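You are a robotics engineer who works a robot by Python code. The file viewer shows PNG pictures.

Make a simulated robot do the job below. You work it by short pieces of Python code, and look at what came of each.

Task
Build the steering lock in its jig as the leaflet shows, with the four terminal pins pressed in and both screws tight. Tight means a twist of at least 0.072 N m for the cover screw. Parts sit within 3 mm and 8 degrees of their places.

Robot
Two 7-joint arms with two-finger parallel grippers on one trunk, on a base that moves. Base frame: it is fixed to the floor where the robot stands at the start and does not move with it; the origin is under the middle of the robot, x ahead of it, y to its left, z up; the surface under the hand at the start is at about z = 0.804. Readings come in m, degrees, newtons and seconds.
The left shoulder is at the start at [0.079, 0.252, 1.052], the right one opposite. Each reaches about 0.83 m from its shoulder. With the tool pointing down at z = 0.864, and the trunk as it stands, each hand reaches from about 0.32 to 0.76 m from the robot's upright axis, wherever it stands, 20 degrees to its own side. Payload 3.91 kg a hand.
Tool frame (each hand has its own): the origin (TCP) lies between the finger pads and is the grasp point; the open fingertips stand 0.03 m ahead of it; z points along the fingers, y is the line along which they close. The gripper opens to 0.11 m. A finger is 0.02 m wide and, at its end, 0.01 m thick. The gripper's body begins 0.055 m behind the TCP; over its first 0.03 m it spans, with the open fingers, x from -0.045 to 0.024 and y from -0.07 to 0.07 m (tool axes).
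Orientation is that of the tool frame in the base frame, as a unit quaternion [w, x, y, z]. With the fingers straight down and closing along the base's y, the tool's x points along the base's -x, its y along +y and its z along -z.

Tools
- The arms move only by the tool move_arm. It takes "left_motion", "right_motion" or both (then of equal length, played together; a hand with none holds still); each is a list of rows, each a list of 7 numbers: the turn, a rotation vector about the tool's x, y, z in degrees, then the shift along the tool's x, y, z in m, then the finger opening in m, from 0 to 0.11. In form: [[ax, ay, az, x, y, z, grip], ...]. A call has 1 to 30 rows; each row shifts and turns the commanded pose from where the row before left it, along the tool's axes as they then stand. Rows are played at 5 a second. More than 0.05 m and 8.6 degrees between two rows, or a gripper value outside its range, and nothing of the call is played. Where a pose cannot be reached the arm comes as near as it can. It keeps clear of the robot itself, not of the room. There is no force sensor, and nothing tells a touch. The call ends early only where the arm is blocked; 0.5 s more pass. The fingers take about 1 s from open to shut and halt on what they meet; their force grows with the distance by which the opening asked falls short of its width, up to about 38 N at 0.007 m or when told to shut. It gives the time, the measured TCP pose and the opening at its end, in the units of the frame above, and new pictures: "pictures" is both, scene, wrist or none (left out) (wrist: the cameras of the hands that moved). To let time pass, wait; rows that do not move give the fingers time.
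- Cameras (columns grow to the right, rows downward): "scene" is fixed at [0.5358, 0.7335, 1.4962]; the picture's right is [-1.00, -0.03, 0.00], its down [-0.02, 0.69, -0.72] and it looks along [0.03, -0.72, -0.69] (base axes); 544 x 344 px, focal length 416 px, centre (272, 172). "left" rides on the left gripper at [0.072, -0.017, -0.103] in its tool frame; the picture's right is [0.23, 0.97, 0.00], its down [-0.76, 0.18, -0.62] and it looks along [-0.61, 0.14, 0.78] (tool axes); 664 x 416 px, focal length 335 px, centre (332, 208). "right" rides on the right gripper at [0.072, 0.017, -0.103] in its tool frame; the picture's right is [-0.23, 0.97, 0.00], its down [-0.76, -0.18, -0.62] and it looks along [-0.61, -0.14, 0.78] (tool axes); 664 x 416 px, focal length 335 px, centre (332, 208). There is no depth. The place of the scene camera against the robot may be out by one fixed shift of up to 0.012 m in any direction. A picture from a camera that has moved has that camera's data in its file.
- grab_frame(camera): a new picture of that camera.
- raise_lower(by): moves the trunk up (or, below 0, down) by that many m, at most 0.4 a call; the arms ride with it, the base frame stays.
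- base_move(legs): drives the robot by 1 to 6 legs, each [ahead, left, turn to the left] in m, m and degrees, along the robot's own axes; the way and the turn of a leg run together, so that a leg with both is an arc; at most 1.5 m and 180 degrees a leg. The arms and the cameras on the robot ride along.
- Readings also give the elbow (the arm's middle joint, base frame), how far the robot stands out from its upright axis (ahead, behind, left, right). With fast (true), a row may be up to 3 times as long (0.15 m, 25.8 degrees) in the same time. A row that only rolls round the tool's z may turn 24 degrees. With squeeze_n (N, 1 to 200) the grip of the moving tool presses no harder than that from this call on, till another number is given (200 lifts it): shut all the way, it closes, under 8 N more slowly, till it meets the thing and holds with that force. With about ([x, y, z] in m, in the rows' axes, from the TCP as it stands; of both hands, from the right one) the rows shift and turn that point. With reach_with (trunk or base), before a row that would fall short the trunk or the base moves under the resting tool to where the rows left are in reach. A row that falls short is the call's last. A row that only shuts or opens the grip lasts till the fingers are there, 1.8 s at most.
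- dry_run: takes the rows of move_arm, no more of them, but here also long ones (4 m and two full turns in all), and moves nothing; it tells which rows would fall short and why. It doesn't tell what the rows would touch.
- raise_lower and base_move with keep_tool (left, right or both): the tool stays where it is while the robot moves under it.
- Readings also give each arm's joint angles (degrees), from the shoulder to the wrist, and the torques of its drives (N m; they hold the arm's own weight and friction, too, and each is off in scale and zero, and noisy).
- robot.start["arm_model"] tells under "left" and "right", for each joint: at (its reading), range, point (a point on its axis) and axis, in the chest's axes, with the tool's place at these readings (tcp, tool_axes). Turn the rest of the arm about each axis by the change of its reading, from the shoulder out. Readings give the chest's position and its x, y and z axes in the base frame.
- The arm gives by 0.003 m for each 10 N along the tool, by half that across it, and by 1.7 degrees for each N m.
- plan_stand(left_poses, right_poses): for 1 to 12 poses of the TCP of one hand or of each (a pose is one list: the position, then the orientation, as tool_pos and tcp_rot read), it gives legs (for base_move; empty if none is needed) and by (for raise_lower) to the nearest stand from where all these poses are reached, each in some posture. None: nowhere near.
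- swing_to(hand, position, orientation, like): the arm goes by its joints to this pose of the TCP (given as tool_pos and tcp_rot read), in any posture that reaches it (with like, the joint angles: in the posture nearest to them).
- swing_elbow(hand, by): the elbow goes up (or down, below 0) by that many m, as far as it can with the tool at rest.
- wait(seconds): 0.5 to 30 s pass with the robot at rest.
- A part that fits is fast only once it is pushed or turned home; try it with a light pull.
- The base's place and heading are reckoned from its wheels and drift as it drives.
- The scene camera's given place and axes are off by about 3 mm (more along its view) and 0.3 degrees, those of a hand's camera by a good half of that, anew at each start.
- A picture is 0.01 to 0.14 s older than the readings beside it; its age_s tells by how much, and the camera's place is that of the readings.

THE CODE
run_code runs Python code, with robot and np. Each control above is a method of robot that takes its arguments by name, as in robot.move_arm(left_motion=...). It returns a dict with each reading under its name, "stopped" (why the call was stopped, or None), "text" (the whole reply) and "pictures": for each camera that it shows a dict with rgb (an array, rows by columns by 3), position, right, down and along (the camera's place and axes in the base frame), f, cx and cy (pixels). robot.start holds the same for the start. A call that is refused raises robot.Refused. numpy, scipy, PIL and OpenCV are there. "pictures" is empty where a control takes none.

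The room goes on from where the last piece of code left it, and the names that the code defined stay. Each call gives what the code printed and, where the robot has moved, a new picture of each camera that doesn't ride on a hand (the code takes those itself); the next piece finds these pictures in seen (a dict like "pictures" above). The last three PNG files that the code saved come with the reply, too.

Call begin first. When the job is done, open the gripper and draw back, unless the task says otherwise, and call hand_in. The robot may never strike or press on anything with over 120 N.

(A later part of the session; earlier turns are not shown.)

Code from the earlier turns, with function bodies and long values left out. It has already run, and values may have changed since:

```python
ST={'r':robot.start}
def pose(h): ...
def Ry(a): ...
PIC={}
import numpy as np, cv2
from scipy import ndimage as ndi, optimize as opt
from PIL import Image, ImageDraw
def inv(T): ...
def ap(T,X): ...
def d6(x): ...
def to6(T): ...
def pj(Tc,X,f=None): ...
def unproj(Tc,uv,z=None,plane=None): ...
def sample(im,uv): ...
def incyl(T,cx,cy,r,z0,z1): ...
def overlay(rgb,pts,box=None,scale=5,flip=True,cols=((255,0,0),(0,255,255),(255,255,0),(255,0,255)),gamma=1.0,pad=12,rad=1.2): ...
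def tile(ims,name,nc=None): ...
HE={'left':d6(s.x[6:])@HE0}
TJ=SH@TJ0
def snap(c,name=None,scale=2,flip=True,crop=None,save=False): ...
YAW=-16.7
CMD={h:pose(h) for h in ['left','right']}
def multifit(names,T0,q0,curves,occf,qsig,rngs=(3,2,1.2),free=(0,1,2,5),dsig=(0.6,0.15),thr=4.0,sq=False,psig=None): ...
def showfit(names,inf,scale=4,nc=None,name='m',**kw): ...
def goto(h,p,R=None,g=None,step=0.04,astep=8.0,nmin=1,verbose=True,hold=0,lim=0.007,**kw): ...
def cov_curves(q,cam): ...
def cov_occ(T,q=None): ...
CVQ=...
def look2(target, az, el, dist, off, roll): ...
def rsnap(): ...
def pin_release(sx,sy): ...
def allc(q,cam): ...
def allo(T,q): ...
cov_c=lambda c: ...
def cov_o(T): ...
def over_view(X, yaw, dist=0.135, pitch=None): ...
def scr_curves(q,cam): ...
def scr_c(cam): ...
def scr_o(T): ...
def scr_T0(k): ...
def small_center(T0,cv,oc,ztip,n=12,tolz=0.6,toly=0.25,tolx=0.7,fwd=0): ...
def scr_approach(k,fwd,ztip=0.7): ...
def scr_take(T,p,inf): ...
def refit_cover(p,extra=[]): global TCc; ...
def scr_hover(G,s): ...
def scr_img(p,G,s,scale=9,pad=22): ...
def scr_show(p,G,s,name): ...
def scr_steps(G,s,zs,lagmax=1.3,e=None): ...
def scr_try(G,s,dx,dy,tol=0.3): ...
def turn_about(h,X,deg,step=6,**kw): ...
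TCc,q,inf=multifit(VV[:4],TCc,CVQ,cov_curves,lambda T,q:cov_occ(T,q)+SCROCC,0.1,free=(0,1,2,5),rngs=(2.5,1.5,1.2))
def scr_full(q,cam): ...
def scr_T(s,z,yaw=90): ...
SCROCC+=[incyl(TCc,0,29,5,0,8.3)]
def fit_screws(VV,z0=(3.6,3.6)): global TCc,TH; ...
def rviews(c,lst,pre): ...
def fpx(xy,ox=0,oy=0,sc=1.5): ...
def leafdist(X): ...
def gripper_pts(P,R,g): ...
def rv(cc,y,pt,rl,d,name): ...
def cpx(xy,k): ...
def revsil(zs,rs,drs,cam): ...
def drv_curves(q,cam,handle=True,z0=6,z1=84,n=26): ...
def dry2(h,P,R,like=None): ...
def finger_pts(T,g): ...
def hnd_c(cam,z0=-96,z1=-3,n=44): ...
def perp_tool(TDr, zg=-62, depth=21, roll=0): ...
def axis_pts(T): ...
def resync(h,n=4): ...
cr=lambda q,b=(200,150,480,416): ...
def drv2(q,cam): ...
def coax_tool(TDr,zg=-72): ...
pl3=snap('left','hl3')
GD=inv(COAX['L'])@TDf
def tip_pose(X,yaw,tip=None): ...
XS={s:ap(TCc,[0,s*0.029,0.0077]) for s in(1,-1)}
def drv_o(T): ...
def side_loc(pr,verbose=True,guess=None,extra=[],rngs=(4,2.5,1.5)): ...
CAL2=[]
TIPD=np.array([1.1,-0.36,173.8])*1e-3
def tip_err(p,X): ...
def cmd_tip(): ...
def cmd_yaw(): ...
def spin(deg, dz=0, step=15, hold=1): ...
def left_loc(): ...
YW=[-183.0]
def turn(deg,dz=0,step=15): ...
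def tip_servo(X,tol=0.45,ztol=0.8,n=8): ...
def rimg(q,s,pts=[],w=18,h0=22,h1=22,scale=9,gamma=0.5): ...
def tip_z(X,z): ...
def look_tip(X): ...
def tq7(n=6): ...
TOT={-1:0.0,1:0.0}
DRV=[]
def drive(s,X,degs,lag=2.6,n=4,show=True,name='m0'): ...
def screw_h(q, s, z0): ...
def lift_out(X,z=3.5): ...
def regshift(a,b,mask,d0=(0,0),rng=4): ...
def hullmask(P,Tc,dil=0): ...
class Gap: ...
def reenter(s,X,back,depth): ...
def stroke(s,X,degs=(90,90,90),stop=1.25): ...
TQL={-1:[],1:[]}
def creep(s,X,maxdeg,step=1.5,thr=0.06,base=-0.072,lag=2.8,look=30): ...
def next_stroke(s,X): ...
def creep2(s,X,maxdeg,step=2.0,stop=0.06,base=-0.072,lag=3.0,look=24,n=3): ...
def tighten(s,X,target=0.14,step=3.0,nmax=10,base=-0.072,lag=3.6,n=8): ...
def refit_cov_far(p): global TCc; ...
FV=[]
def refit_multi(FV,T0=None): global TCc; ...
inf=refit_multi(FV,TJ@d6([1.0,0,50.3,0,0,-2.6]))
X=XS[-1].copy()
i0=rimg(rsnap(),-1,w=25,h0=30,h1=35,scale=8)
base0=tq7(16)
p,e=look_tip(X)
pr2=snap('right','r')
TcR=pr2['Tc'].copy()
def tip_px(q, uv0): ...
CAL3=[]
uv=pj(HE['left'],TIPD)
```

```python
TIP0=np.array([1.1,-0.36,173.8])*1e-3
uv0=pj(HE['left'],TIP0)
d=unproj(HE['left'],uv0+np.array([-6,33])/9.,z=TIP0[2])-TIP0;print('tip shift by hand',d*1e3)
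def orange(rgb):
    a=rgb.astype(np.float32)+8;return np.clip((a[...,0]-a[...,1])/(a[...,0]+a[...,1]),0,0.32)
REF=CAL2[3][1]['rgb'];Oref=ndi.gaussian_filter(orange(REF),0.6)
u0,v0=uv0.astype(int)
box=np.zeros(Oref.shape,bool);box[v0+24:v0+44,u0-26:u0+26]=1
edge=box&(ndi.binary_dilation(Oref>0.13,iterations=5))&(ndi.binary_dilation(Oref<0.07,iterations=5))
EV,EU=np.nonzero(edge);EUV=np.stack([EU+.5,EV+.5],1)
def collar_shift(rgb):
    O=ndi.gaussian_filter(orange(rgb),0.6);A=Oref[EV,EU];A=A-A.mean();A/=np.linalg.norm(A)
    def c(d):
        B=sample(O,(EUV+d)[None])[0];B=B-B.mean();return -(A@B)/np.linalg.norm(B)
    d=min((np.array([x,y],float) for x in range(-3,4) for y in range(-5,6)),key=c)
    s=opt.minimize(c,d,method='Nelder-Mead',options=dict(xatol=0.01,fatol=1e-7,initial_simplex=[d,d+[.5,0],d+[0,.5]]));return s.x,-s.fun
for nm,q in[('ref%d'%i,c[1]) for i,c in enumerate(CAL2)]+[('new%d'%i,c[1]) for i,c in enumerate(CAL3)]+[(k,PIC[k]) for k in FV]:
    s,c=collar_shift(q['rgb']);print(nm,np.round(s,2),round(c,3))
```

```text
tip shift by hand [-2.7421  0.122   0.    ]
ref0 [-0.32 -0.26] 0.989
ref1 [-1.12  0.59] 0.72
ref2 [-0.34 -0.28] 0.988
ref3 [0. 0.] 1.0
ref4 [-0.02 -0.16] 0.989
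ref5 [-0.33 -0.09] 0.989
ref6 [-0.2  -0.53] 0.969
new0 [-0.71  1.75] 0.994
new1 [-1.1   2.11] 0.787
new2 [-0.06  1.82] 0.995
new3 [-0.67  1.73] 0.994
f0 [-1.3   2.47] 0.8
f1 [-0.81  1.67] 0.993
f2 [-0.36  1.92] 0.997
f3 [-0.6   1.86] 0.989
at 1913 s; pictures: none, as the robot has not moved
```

```python
import inspect
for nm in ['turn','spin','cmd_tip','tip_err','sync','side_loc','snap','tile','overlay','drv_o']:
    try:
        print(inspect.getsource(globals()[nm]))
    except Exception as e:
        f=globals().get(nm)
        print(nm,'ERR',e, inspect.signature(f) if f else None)
print(GD); print(CMD); print(pose('left')); print(ST['r']['text'])
```

```text
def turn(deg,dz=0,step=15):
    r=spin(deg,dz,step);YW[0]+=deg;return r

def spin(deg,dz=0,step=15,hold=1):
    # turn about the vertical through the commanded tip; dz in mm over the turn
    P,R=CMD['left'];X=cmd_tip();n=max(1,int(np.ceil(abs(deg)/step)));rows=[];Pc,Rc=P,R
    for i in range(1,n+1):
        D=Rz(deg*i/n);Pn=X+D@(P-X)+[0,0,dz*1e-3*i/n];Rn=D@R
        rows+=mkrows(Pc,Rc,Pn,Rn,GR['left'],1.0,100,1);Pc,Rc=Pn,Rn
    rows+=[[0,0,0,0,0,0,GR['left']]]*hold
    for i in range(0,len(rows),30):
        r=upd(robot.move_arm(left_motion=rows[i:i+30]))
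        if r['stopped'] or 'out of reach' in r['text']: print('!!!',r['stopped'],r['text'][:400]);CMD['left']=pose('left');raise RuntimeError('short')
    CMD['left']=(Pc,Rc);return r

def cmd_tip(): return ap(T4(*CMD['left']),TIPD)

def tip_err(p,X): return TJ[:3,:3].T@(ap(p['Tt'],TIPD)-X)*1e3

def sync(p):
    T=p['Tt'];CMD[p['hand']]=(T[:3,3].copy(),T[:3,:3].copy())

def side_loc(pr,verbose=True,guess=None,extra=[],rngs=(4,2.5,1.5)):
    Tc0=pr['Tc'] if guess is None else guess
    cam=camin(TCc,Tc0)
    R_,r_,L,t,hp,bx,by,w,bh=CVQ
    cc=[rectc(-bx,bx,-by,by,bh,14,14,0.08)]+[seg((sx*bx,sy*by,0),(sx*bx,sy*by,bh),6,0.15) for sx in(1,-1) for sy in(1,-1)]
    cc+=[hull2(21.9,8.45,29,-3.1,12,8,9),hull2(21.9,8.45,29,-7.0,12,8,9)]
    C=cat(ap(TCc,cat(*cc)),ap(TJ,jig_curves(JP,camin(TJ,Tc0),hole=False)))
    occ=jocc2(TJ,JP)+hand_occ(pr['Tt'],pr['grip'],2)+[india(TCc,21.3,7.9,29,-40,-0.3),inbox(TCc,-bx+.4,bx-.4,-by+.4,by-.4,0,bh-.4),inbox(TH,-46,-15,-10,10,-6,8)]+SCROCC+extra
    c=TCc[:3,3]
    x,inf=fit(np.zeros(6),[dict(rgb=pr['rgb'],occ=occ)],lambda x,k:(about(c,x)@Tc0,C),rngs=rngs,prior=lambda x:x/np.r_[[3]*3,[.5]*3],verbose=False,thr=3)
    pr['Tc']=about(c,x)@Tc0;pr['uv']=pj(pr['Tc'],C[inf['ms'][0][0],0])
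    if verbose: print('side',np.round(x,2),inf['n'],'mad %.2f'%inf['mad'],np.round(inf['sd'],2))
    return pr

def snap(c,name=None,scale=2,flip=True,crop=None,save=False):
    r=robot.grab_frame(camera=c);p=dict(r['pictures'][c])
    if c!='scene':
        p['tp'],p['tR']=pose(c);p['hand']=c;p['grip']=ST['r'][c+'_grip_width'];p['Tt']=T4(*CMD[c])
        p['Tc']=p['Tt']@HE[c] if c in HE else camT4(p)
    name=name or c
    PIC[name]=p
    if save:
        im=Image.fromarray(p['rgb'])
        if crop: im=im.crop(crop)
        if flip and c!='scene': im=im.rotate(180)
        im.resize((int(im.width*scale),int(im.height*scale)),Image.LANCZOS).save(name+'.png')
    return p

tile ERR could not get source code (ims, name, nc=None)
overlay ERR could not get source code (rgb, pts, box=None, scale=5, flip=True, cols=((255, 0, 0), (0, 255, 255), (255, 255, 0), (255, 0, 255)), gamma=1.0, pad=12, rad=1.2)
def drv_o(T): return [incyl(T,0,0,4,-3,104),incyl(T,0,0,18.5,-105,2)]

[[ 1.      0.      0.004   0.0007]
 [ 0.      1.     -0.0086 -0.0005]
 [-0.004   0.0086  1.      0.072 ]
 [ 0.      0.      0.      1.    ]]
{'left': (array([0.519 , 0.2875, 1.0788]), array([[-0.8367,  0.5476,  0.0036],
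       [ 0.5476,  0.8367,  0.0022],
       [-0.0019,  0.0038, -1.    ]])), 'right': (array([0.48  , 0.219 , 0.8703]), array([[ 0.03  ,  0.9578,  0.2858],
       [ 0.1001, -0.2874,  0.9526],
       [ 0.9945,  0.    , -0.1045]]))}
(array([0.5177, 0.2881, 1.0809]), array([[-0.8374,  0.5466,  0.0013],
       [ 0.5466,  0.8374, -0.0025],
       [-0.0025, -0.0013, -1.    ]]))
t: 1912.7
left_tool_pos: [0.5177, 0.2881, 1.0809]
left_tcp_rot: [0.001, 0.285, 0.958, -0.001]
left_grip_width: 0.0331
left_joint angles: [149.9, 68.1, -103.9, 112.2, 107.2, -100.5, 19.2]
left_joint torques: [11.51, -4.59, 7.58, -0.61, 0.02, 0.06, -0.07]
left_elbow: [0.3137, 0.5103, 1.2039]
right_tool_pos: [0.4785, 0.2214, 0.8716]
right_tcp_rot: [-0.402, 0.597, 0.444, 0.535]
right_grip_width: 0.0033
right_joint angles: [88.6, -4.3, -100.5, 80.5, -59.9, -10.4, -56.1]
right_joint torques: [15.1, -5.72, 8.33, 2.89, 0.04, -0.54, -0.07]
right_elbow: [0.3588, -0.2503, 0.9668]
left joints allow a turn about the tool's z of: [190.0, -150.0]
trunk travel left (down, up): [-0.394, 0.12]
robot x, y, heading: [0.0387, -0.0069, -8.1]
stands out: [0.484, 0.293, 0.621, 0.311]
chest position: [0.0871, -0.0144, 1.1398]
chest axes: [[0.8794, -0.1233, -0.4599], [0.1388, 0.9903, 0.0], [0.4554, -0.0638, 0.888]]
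at 1913 s; pictures: none, as the robot has not moved
```

```python
TIPD=np.array([-1.7,-0.25,173.8])*1e-3
print('TCc in TJ',np.round(to6(inv(TJ)@TCc),2))
for s in (1,-1): print(s,np.round(ap(inv(TCc),XS[s])*1e3,2))
p=left_loc();print(np.round(p['dcov'],2),p['cinf']['mad'],p['cinf']['n'],'tip',np.round(tip_err(p,X),2),collar_shift(p['rgb']))
q=rsnap()
Image.fromarray(p['rgb']).resize((1328,832),Image.LANCZOS).save('m0.png')
Image.fromarray(q['rgb']).resize((1328,832),Image.LANCZOS).save('m1.png')
```

```text
TCc in TJ [ 1.11  0.33 50.14  0.2  -0.07 -2.48]
1 [ 0.  29.   7.7]
-1 [  0.  -29.    7.7]
[0.06 0.09] 0.2604384314428697 [151] tip [ 2.68 -0.99 26.93] (array([-0.6583,  1.7419]), np.float64(0.9945734739303589))
at 1913 s; pictures: m0.png, m1.png
```

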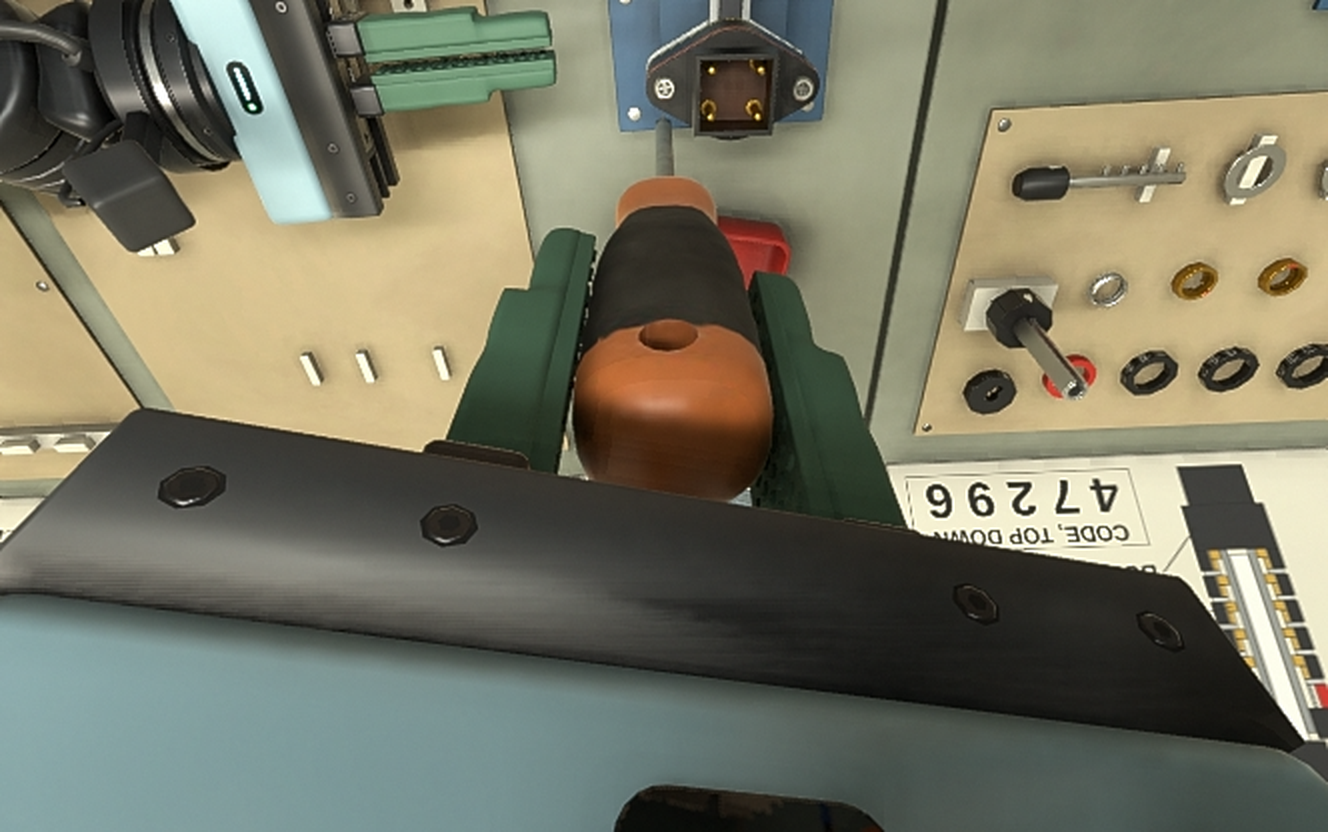

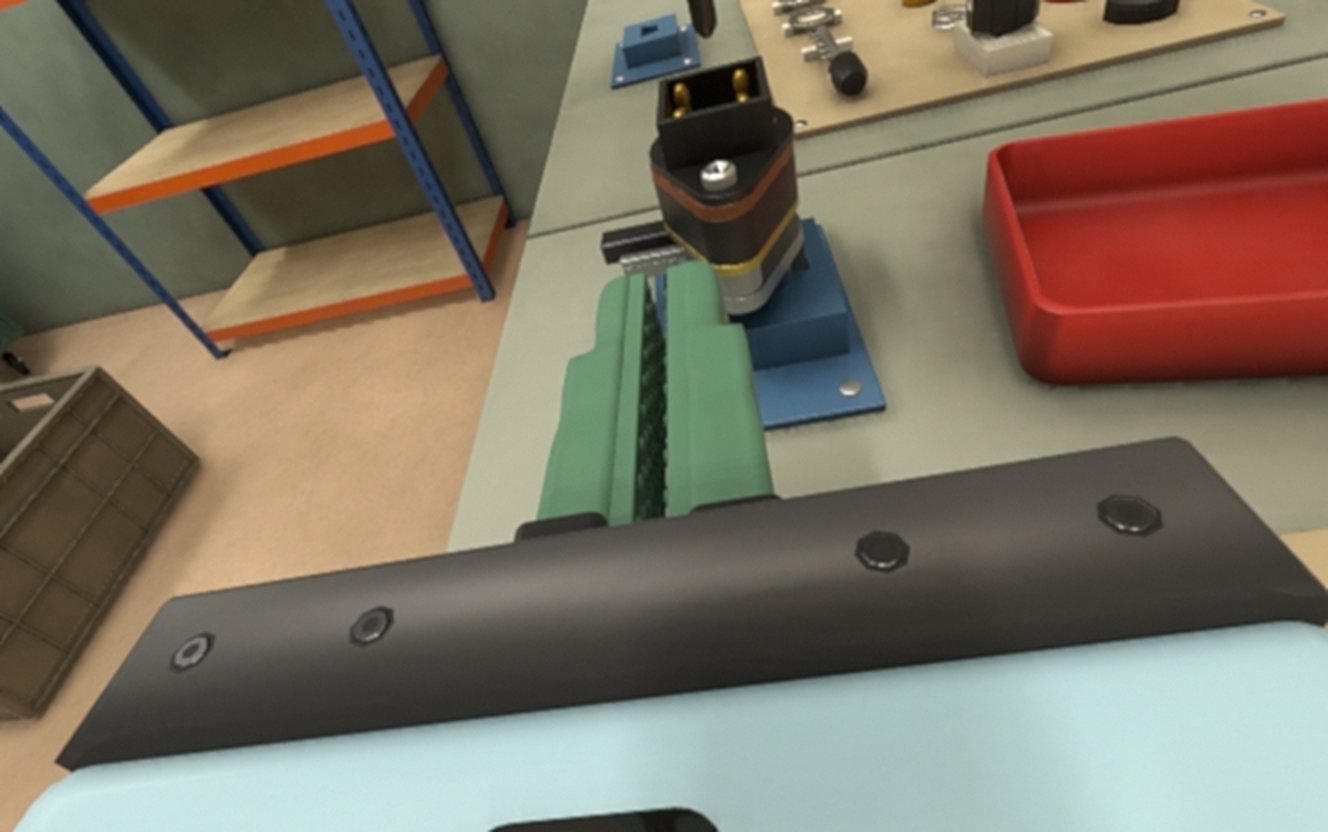

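```python
GD=GD.copy();GD[:3,:3]=Ry(-0.92)@GD[:3,:3];GD[0,3]-=0.00116
print(ap(GD,[0,0,0.1018])*1e3)
X=XS[-1]
p,e=tip_servo(X+[0,0,0.008],tol=0.6,n=4)
p,e=tip_servo(X+[0,0,-0.0015],tol=0.4,n=6)
q=rsnap()
tipw=ap(p['Tt'],TIPD)
im1=rimg(q,-1,[pj(TcR,np.array([tipw])),pj(TcR,np.array([X-[0,0,0.004]]))],scale=12)
u,v=pj(p['Tc'],X)
im2=overlay(p['rgb'],[pj(p['Tc'],np.array([tipw])),pj(p['Tc'],np.array([X-[0,0,0.004]]))],box=(u-18,v-22,u+18,v+22),scale=12,flip=False,gamma=0.6)
tile([im1,im2],'m0',2)
print(collar_shift(p['rgb']))
```

```text
[ -1.6938  -1.4075 173.7881]
 tip servo 3 [0.5  0.62 0.52] cover [-0.12  0.15]
 tip servo 3 [ 0.03 -0.49  0.56] cover [-0.08  0.19]
(array([-0.6459,  1.7646]), np.float64(0.9947767853736877))
at 1917 s; pictures: scene, m0.png
```

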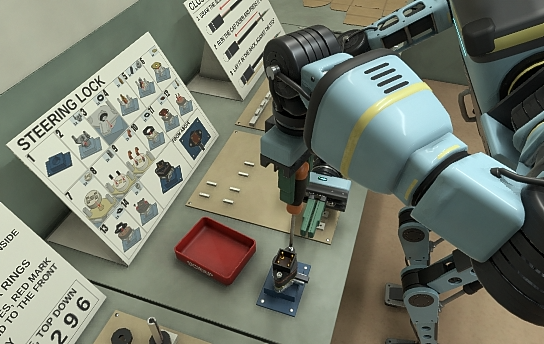

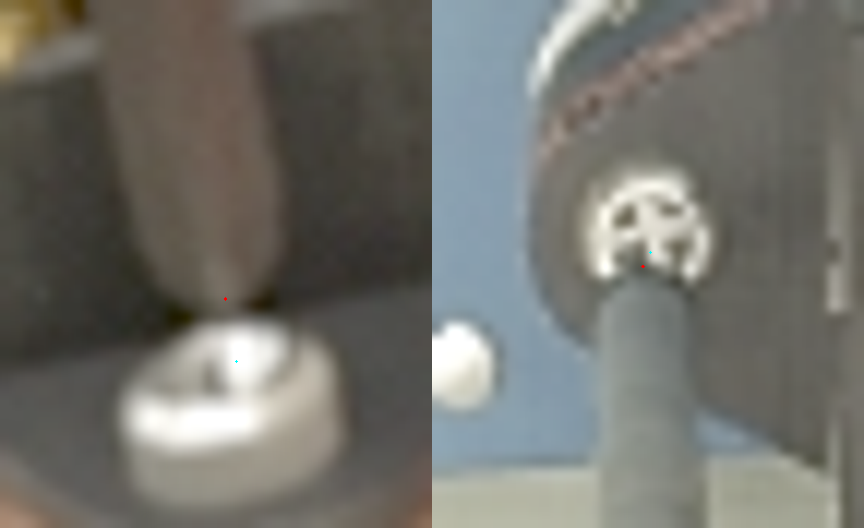

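```python
tip_z(X,-5.0);p,e=look_tip(X);print(np.round(e,2));a=rimg(rsnap(),-1,scale=10)
tip_z(X,-9.5);p,e=look_tip(X);print(np.round(e,2),'cmd',(cmd_tip()[2]-X[2])*1e3,np.round(p['dcov'],2),collar_shift(p['rgb']));b=rimg(rsnap(),-1,scale=10)
print(tq7(6))
tile([a,b],'m0',2)
```

```text
[-0.26  0.51 -4.45]
[-0.73  0.07 -6.19] cmd -9.499999999999954 [ 0.08 -0.31] (array([-0.5742,  1.7207]), np.float64(0.9951529502868652))
-0.07
at 1921 s; pictures: scene, m0.png
```

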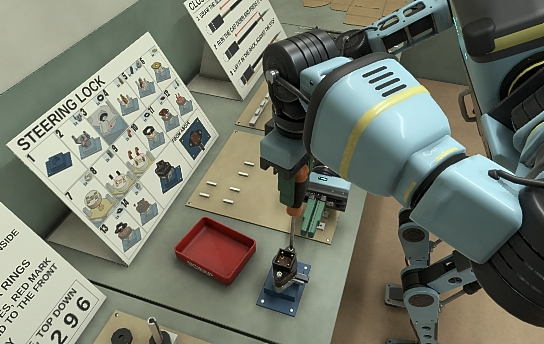

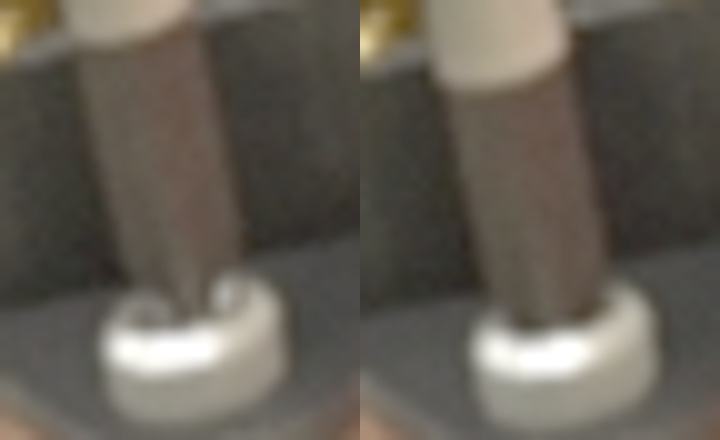

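```python
m,p=tighten(-1,X,target=0.125,step=4.0,nmax=7,base=-0.07,lag=3.4,n=8)
print(collar_shift(p['rgb']));b=rimg(rsnap(),-1,scale=10);tile([b],'m0',1)
```

```text
[-0.72  0.02 -6.27]
turned 1887.0 first 0.08 mean 0.001 j7 15.7 z read -4.9
turned 1891.0 first -0.01 mean -0.016 j7 11.9 z read -5.2
turned 1895.0 first 0.00 mean 0.007 j7 7.8 z read -5.3
turned 1899.0 first -0.05 mean -0.005 j7 3.9 z read -5.4
turned 1903.0 first -0.10 mean -0.021 j7 -0.4 z read -5.2
turned 1907.0 first 0.04 mean -0.015 j7 -4.5 z read -5.9
turned 1911.0 first 0.06 mean 0.012 j7 -8.9 z read -6.0
[-0.24  0.23 -6.37] [-0.32 -0.26]
(array([-0.8075,  1.7772]), np.float64(0.9943476319313049))
at 1950 s; pictures: scene, m0.png
```

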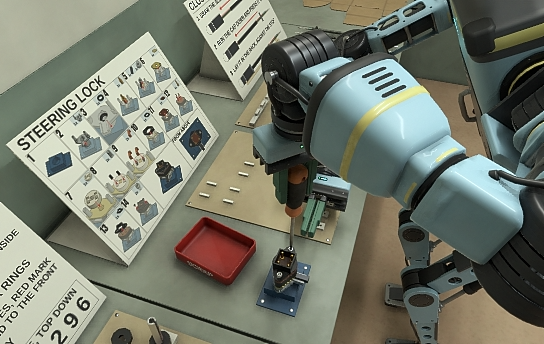

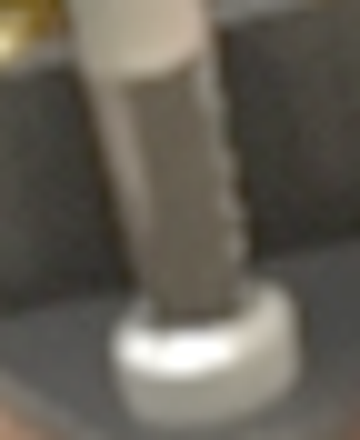

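```python
for d in DRV[-14:]: print(d[0],d[1],d[2],np.round(d[3],2),round(d[4],3))
print([(a,round(b,3)) for a,b in TQL[-1][-70:]])
p=snap('left','a');u,v=pj(p['Tc'],X)
Image.fromarray(p['rgb']).crop((u-50,v-50,u+50,v+40)).resize((900,810),Image.LANCZOS).save('m0.png')
```

```text
-1 294.0 43.0 [-0.34  0.16 -3.73] -0.09
-1 384.0 -47.0 [-0.4   0.12 -4.19] -0.063
-1 474.0 -137.0 [-0.42  0.33 -4.98] -0.083
-1 564.0 43.0 [-0.19 -0.34 -4.73] -0.055
-1 654.0 -47.0 [-0.32 -1.66 -5.01] -0.08
-1 744.0 -137.0 [-0.08 -1.42 -5.44] -0.06
-1 834.0 43.0 [ 0.01  0.21 -5.3 ] -0.055
-1 924.0 -47.0 [-0.17  0.24 -5.46] -0.09
-1 1014.0 -137.0 [-0.2  -1.3  -5.67] -0.065
-1 1104.0 43.0 [-0.29  0.09 -5.7 ] -0.08
-1 1194.0 -47.0 [-0.36 -1.7  -6.3 ] -0.06
-1 1284.0 -137.0 [ 0.12 -1.28 -6.65] -0.07
-1 1329.0 88.0 [ 0.39 -0.12 -6.49] -0.087
-1 1374.0 43.0 [ 0.35 -1.01 -6.63] -0.11
[(1748.0, -0.082), (1750.0, 0.048), (1752.0, -0.002), (1754.0, 0.008), (1756.0, 0.118), (1758.0, -0.012), (1760.0, 0.058), (1762.0, -0.012), (1764.0, 0.078), (1766.0, 0.008), (1768.0, -0.042), (1770.0, 0.058), (1772.0, 0.078), (1774.0, 0.048), (1776.0, 0.018), (1778.0, 0.038), (1780.0, 0.078), (1782.0, -0.002), (1784.0, 0.028), (1786.0, 0.098), (1788.0, 0.108), (1790.0, 0.158), (1792.0, 0.043), (1794.0, 0.027), (1796.0, 0.012), (1798.0, 0.024), (1800.0, 0.017), (1802.0, 0.017), (1804.0, 0.029), (1806.0, 0.037), (1808.0, 0.028), (1810.0, 0.042), (1812.0, 0.058), (1814.0, 0.006), (1816.0, 0.036), (1818.0, 0.038), (1820.0, 0.038), (1822.0, 0.056), (1824.0, 0.058), (1826.0, 0.05), (1828.0, 0.037), (1830.0, 0.02), (1832.0, 0.044), (1834.0, 0.051), (1836.0, -0.002), (1838.0, 0.008), (1840.0, 0.067), (1842.0, 0.058), (1844.0, 0.056), (1846.0, 0.052), (1848.0, 0.062), (1850.0, 0.08), (1853.0, 0.082), (1856.0, 0.102), (1859.0, 0.086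), (1862.0, 0.109), (1865.0, 0.098), (1868.0, 0.114), (1871.0, 0.108), (1874.0, 0.092), (1877.0, 0.099), (1880.0, 0.133), (1883.0, 0.109), (1887.0, 0.001), (1891.0, -0.016), (1895.0, 0.007), (1899.0, -0.005), (1903.0, -0.021), (1907.0, -0.015), (1911.0, 0.012)]
at 1950 s; pictures: m0.png
```

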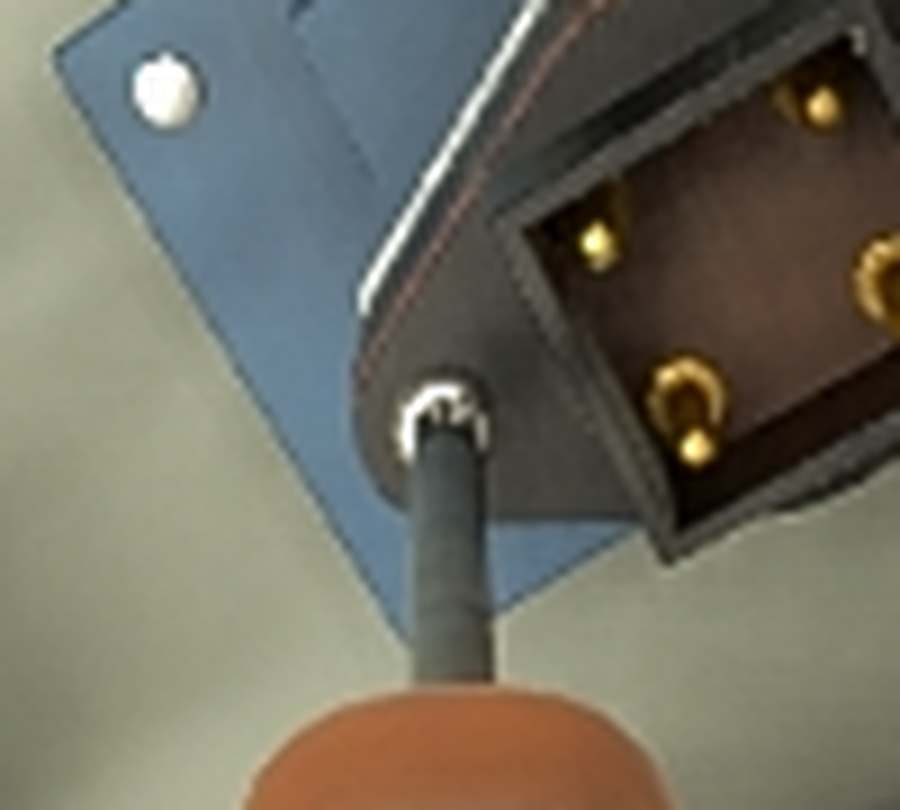

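```python
tip_z(X,-5);tip_z(X,14);turn(28)
p=left_loc();print(np.round(tip_err(p,X),2),np.round(p['dcov'],2),collar_shift(p['rgb']))
def topview(ps,s,z=-0.0039,half=7,res=0.025,T=None):
    # rectified view of a screw head in the jig's axes (x up, y left)
    g=np.arange(-half,half,res);A,B=np.meshgrid(-g,-g,indexing='ij')
    W=XS[s]+np.stack([A.ravel()*1e-3,B.ravel()*1e-3,np.full(A.size,z)],1)@TJ[:3,:3].T
    acc=0
    for p in ps:
        uv=pj(p['Tc'],W);acc=acc+np.stack([ndi.map_coordinates(p['rgb'][...,c].astype(float),[uv[:,1]-0.5,uv[:,0]-0.5],order=3) for c in range(3)],1)
    return Image.fromarray(np.clip(acc/len(ps),0,255).astype(np.uint8).reshape(len(g),len(g),3))
ps=[p]+[left_loc() for k in range(2)]
tile([topview(ps,-1),topview(ps,1,z=0)],'m0',2)
```

```text
[-0.83  1.33 13.97] [-0.14  0.31] (array([-0.7678,  1.7465]), np.float64(0.9947734475135803))
at 1954 s; pictures: scene, m0.png
```

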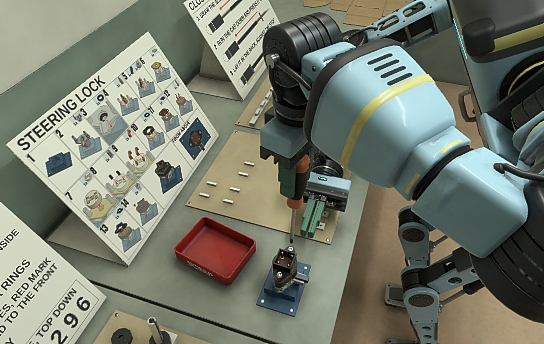

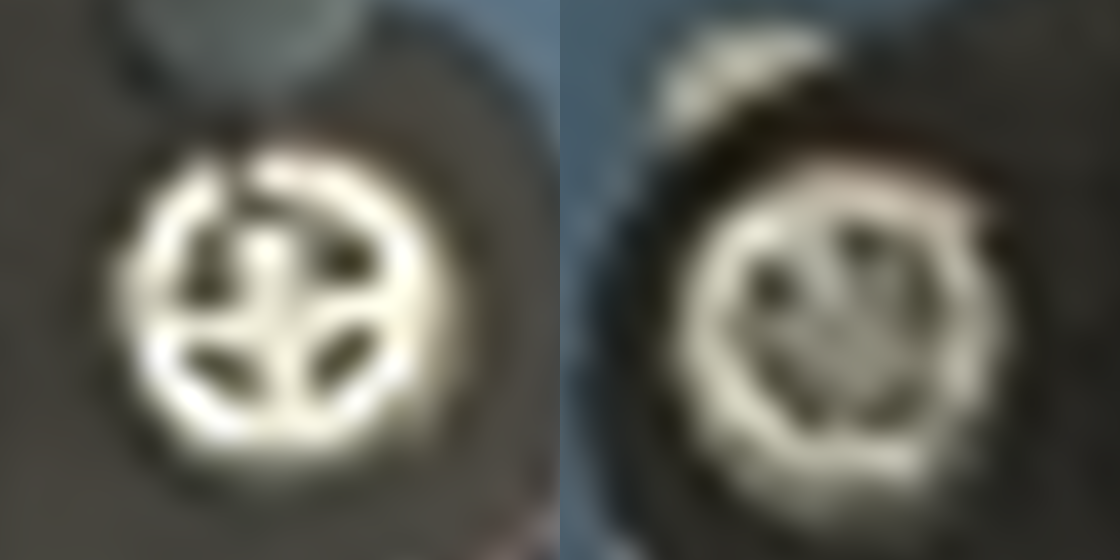

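```python
TOT[-1]=1883.0;TQL[-1]=[t for t in TQL[-1] if t[0]<=1883]
turn(11)
p,e=tip_servo(X+[0,0,-0.0015],tol=0.4,n=6)
q=rsnap();a=rimg(q,-1,[pj(TcR,np.array([ap(p['Tt'],TIPD)])),pj(TcR,np.array([X-[0,0,0.004]]))],scale=10)
tip_z(X,-6.0);p,e=look_tip(X);print(np.round(e,2));b=rimg(rsnap(),-1,scale=10)
tip_z(X,-10.2);p,e=look_tip(X);print(np.round(e,2),'cmd',(cmd_tip()[2]-X[2])*1e3,np.round(p['dcov'],2),collar_shift(p['rgb']));c=rimg(rsnap(),-1,scale=10)
tile([a,b,c],'m0',3);print(YW)
```

```text
tip servo 1 [0.31 0.07 0.34] cover [-0.18  0.01]
[ 0.57  0.05 -5.32]
[-0.27  0.25 -7.41] cmd -10.199999999999987 [ 0.08 -1.37] (array([-0.5841,  1.7538]), np.float64(0.9920757412910461))
[-5.0]
at 1957 s; pictures: scene, m0.png
```

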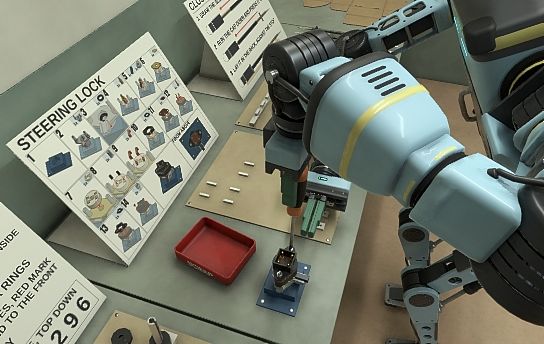

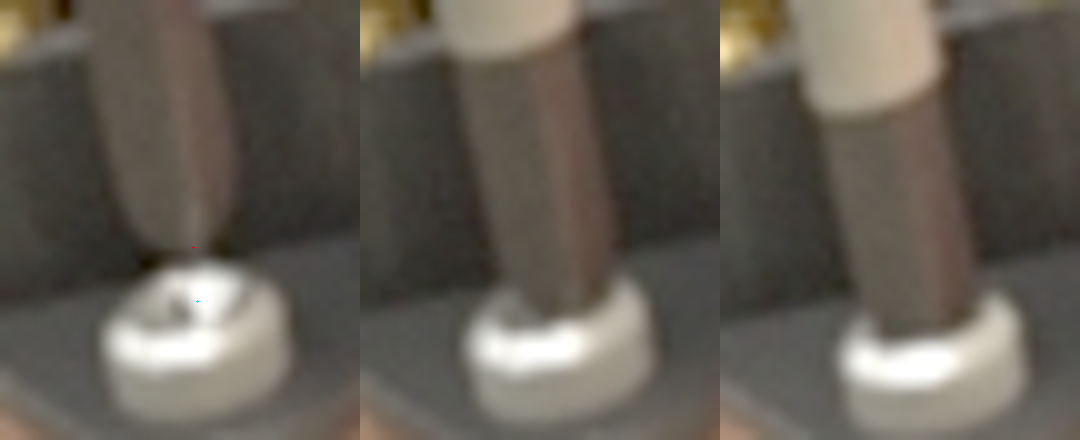

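```python
TOT[-1]=1872.0
m,p=tighten(-1,X,target=0.125,step=4.0,nmax=7,base=-0.07,lag=3.2,n=8)
print(collar_shift(p['rgb']));b=rimg(rsnap(),-1,scale=10);tile([b],'m0',1)
```

```text
[-0.27  0.25 -7.4 ]
turned 1876.0 first 0.03 mean 0.010 j7 26.9 z read -7.3
turned 1880.0 first 0.10 mean 0.022 j7 22.8 z read -6.9
turned 1884.0 first 0.13 mean 0.105 j7 19.1 z read -6.3
turned 1888.0 first 0.05 mean 0.086 j7 15.2 z read -6.2
turned 1892.0 first 0.16 mean 0.109 j7 11.2 z read -5.3
turned 1896.0 first 0.18 mean 0.121 j7 7.3 z read -5.3
turned 1900.0 first 0.12 mean 0.149 j7 3.3 z read -6.0
[-0.53 -0.2  -7.3 ] [ 0.16 -0.58]
(array([-0.4819,  1.3562]), np.float64(0.9948412179946899))
at 1986 s; pictures: scene, m0.png
```

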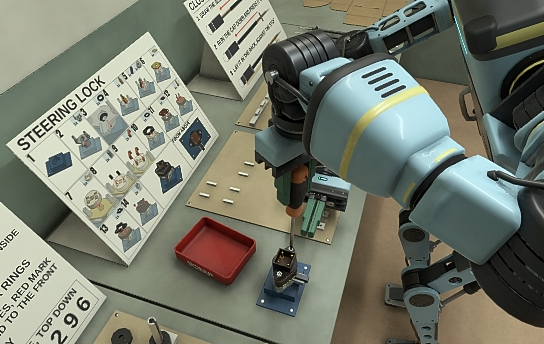

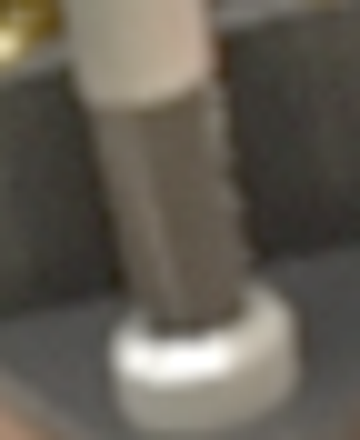

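```python
print('static twist %.3f'%(-0.07-tq7(16)))
turn(7);tip_z(X,-5);tip_z(X,18);turn(10);print(YW)
ps=[left_loc() for k in range(3)];p=ps[0];print(np.round(tip_err(p,X),2),np.round(p['dcov'],2),collar_shift(p['rgb']))
print('idle',tq7(8))
q=rsnap()
tile([topview(ps,-1),topview(ps,1,z=0),rimg(q,-1,scale=12)],'m0',3)
```

```text
static twist 0.108
[-16.0]
[ 1.63 -0.68 18.47] [-0.15 -0.2 ] (array([-0.5378,  1.2409]), np.float64(0.9937657117843628))
idle -0.07125000000000001
at 2001 s; pictures: scene, m0.png
```

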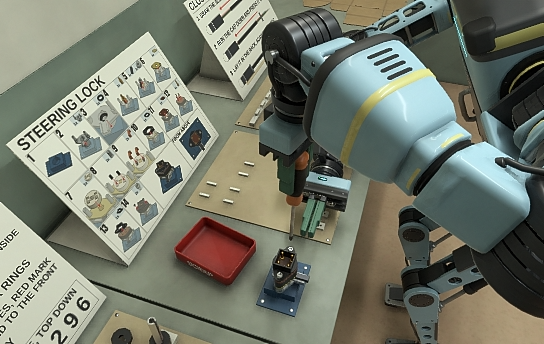

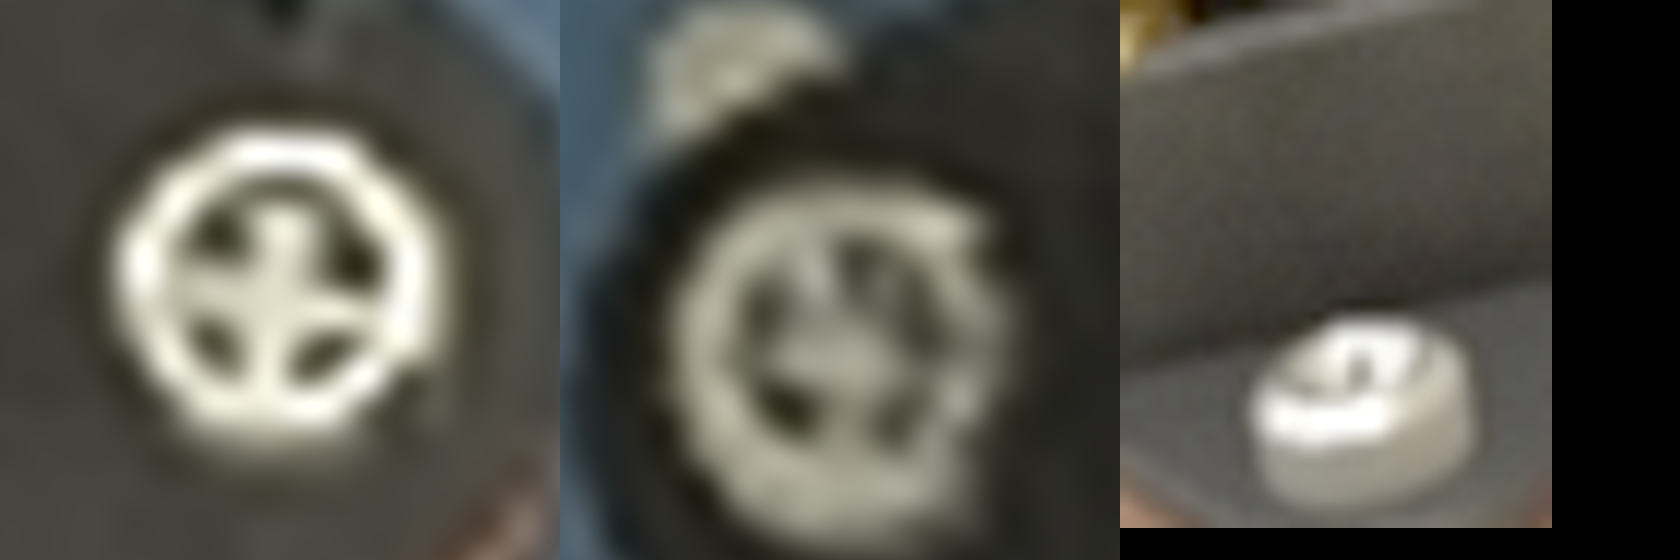

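```python
TIPD=np.array([-1.0,-0.25,173.8])*1e-3
tipw=ap(p['Tt'],TIPD);u,v=pj(TcR,tipw)
im=overlay(q['rgb'],[pj(TcR,np.array([tipw]))],box=(u-18,max(0,v-22),u+18,v+22),scale=12,flip=False,gamma=0.6)
tile([im],'m0',1)
print(CVQ)
for az in (30,40,50,60):
    for el,dist in ((22,0.2),(30,0.2)):
        P,R=look2(XS[1],YAW+az,el,dist,16,180)
        print(az,el,np.round(ap(inv(TJ),P)*1e3),np.round(ap(inv(TJ),P+R[:,2]*0.03)*1e3),dry2('right',P,R))
```

```text
[21.8011  8.3761 28.9656  2.5229  2.8358 15.6818 16.7328  2.0564 14.0344]
30 22 [-85.  -1.  50.] [-59.  14.  47.] (row 2: the arm would meet the robot's body; short by 0.004 m and 2.0 degrees; no clear posture reaches the last pose from here; it does with the base
30 30 [-85.  -1.  63.] [-59.  13.  56.] (row 2: the arm would meet the robot's body; short by 0.005 m and 3.0 degrees; no clear posture reaches the last pose from here; it does with the base
40 22 [-78. -16.  50.] [-55.   3.  47.] (row 2: the arm would meet the robot's body; short by 0.006 m and 3.0 degrees; no clear posture reaches the last pose from here; it does with the base
40 30 [-78. -16.  63.] [-56.   3.  56.] (row 3: the arm would meet the robot's body; short by 0.026 m and 12.0 degrees; no clear posture reaches the last pose from here; it does with the bas
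50 22 [-69. -29.  50.] [-50.  -6.  47.] (row 2: the arm would meet the robot's body; short by 0.014 m and 6.0 degrees; no clear posture reaches the last pose from here; it does with the base
50 30 [-69. -29.  63.] [-50.  -7.  56.] (row 2: the arm would meet the robot's body; short by 0.004 m and 2.0 degrees; no clear posture reaches the last pose from here; it does with the base
60 22 [-58. -41.  50.] [-43. -15.  47.] (row 3: the arm would meet the robot's body; short by 0.024 m and 10.0 degrees; no clear posture reaches the last pose from here; it does with the bas
60 30 [-58. -41.  63.] [-43. -16.  56.] (row 3: the arm would meet the robot's body; short by 0.017 m and 7.0 degrees; no clear posture reaches the last pose from here; it does with the base
at 2001 s; pictures: scene, m0.png
```

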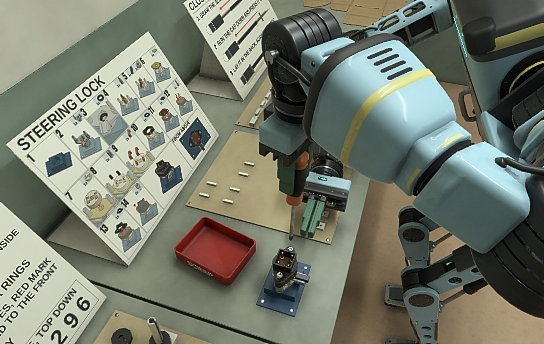

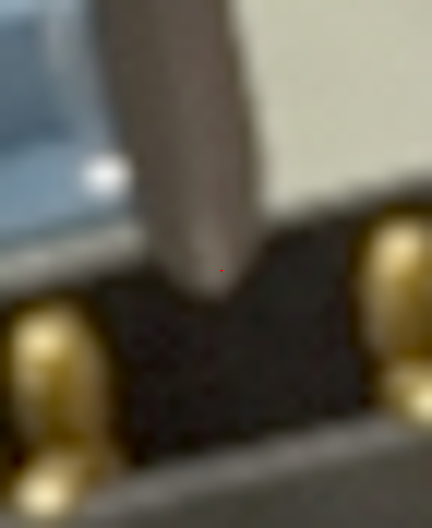

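```python
TIPD=np.array([-0.8,-0.25,173.8])*1e-3
tip_z(X,30)
X=XS[1]
P,R=tip_pose(X+[0,0,0.03],YAW+YW[0]);goto('left',P,R,step=0.02)
for el,dist,off in ((40,0.21,12),(44,0.21,14),(44,0.2,16)):
    P,R=look2(XS[1],YAW+90,el,dist,off,180)
    print(el,np.round(ap(inv(TJ),P)*1e3),np.round(ap(inv(TJ),P+R[:,2]*0.03)*1e3),dry2('right',P,R))
ps=[left_loc() for k in range(3)];p=ps[0];print(np.round(tip_err(p,X),2),np.round(p['dcov'],2),collar_shift(p['rgb']))
tile([topview(ps,-1),topview(ps,1,z=0)],'m0',3)
```

```text
left at [0.5366 0.345  1.0831] err mm [-0.1  1.1  0.1] rot err [-0.5  -0.09  0.29] grip 0.033 t 2003.7
40 [-15. -74.  81.] [-15. -48.  67.] OK
44 [-15. -69.  90.] [-15. -43.  75.] OK
44 [-15. -57.  85.] [-15. -31.  71.] OK
[ 1.46 -1.48 30.1 ] [-0.    0.12] (array([-0.8276,  1.2202]), np.float64(0.9931320548057556))
at 2004 s; pictures: scene, m0.png
```

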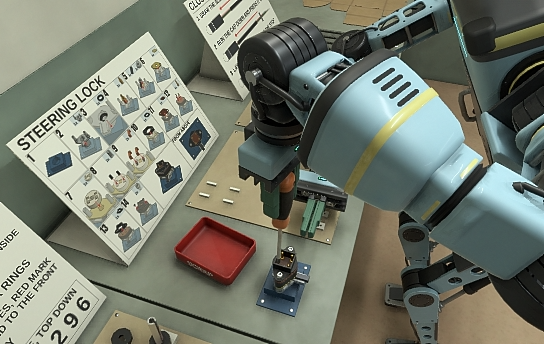

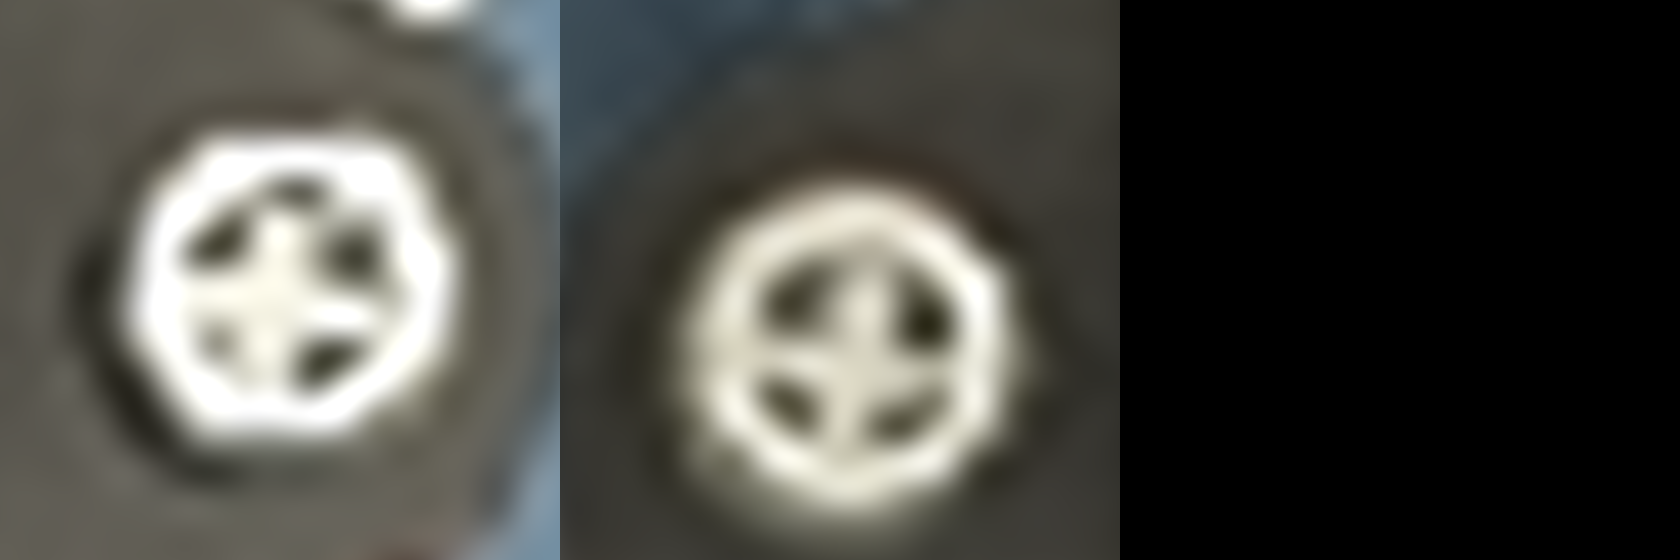

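```python
P,R=look2(XS[1],YAW+90,42,0.21,13,180)
goto('right',CMD['right'][0]+[0,0,0.025],step=0.02);goto('right',P,R,step=0.02,astep=5,hold=1)
FV=[];ims=[];ims2=[]
for yw in (-22,-112,68,133):
    turn(yw-YW[0],step=20)
    p=left_loc();PIC['f%d'%yw]=p;FV.append('f%d'%yw)
    print(yw,np.round(tip_err(p,X),2),np.round(p['dcov'],2),p['cinf']['mad'],collar_shift(p['rgb']))
    ims.append(topview([p],1,z=0,res=0.035));ims2.append(topview([p],-1,res=0.035))
tile(ims+ims2,'m0',4)
q=snap('right','r');Image.fromarray(q['rgb']).resize((1328,832),Image.LANCZOS).save('m1.png')
```

```text
right at [0.4797 0.2229 0.8949] err mm [-0.3  3.9 -0.4] rot err [-0.09  0.31  0.34] grip 0.0033 t 2004.5
right at [0.492  0.2523 0.9072] err mm [0.  0.8 0.4] rot err [ 0.21 -0.11  0.33] grip 0.0033 t 2007.5
-22 [ 0.49 -1.22 29.27] [-0.36  0.3 ] 0.5093533940298725 (array([-0.7823,  1.2412]), np.float64(0.9930167198181152))
-112 [-0.45 -1.48 29.63] [-0.43 -0.08] 0.5777799936938629 (array([0.2998, 1.5522]), np.float64(0.851997971534729))
68 [ 0.23 -0.78 29.07] [-0.22  0.1 ] 0.4613209993214639 (array([-0.9309,  1.1623]), np.float64(0.9891228079795837))
133 [ 0.15 -0.53 29.85] [0.12 0.28] 0.4805742710853624 (array([-0.5428,  1.195 ]), np.float64(0.9881467819213867))
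at 2014 s; pictures: scene, m0.png, m1.png
```

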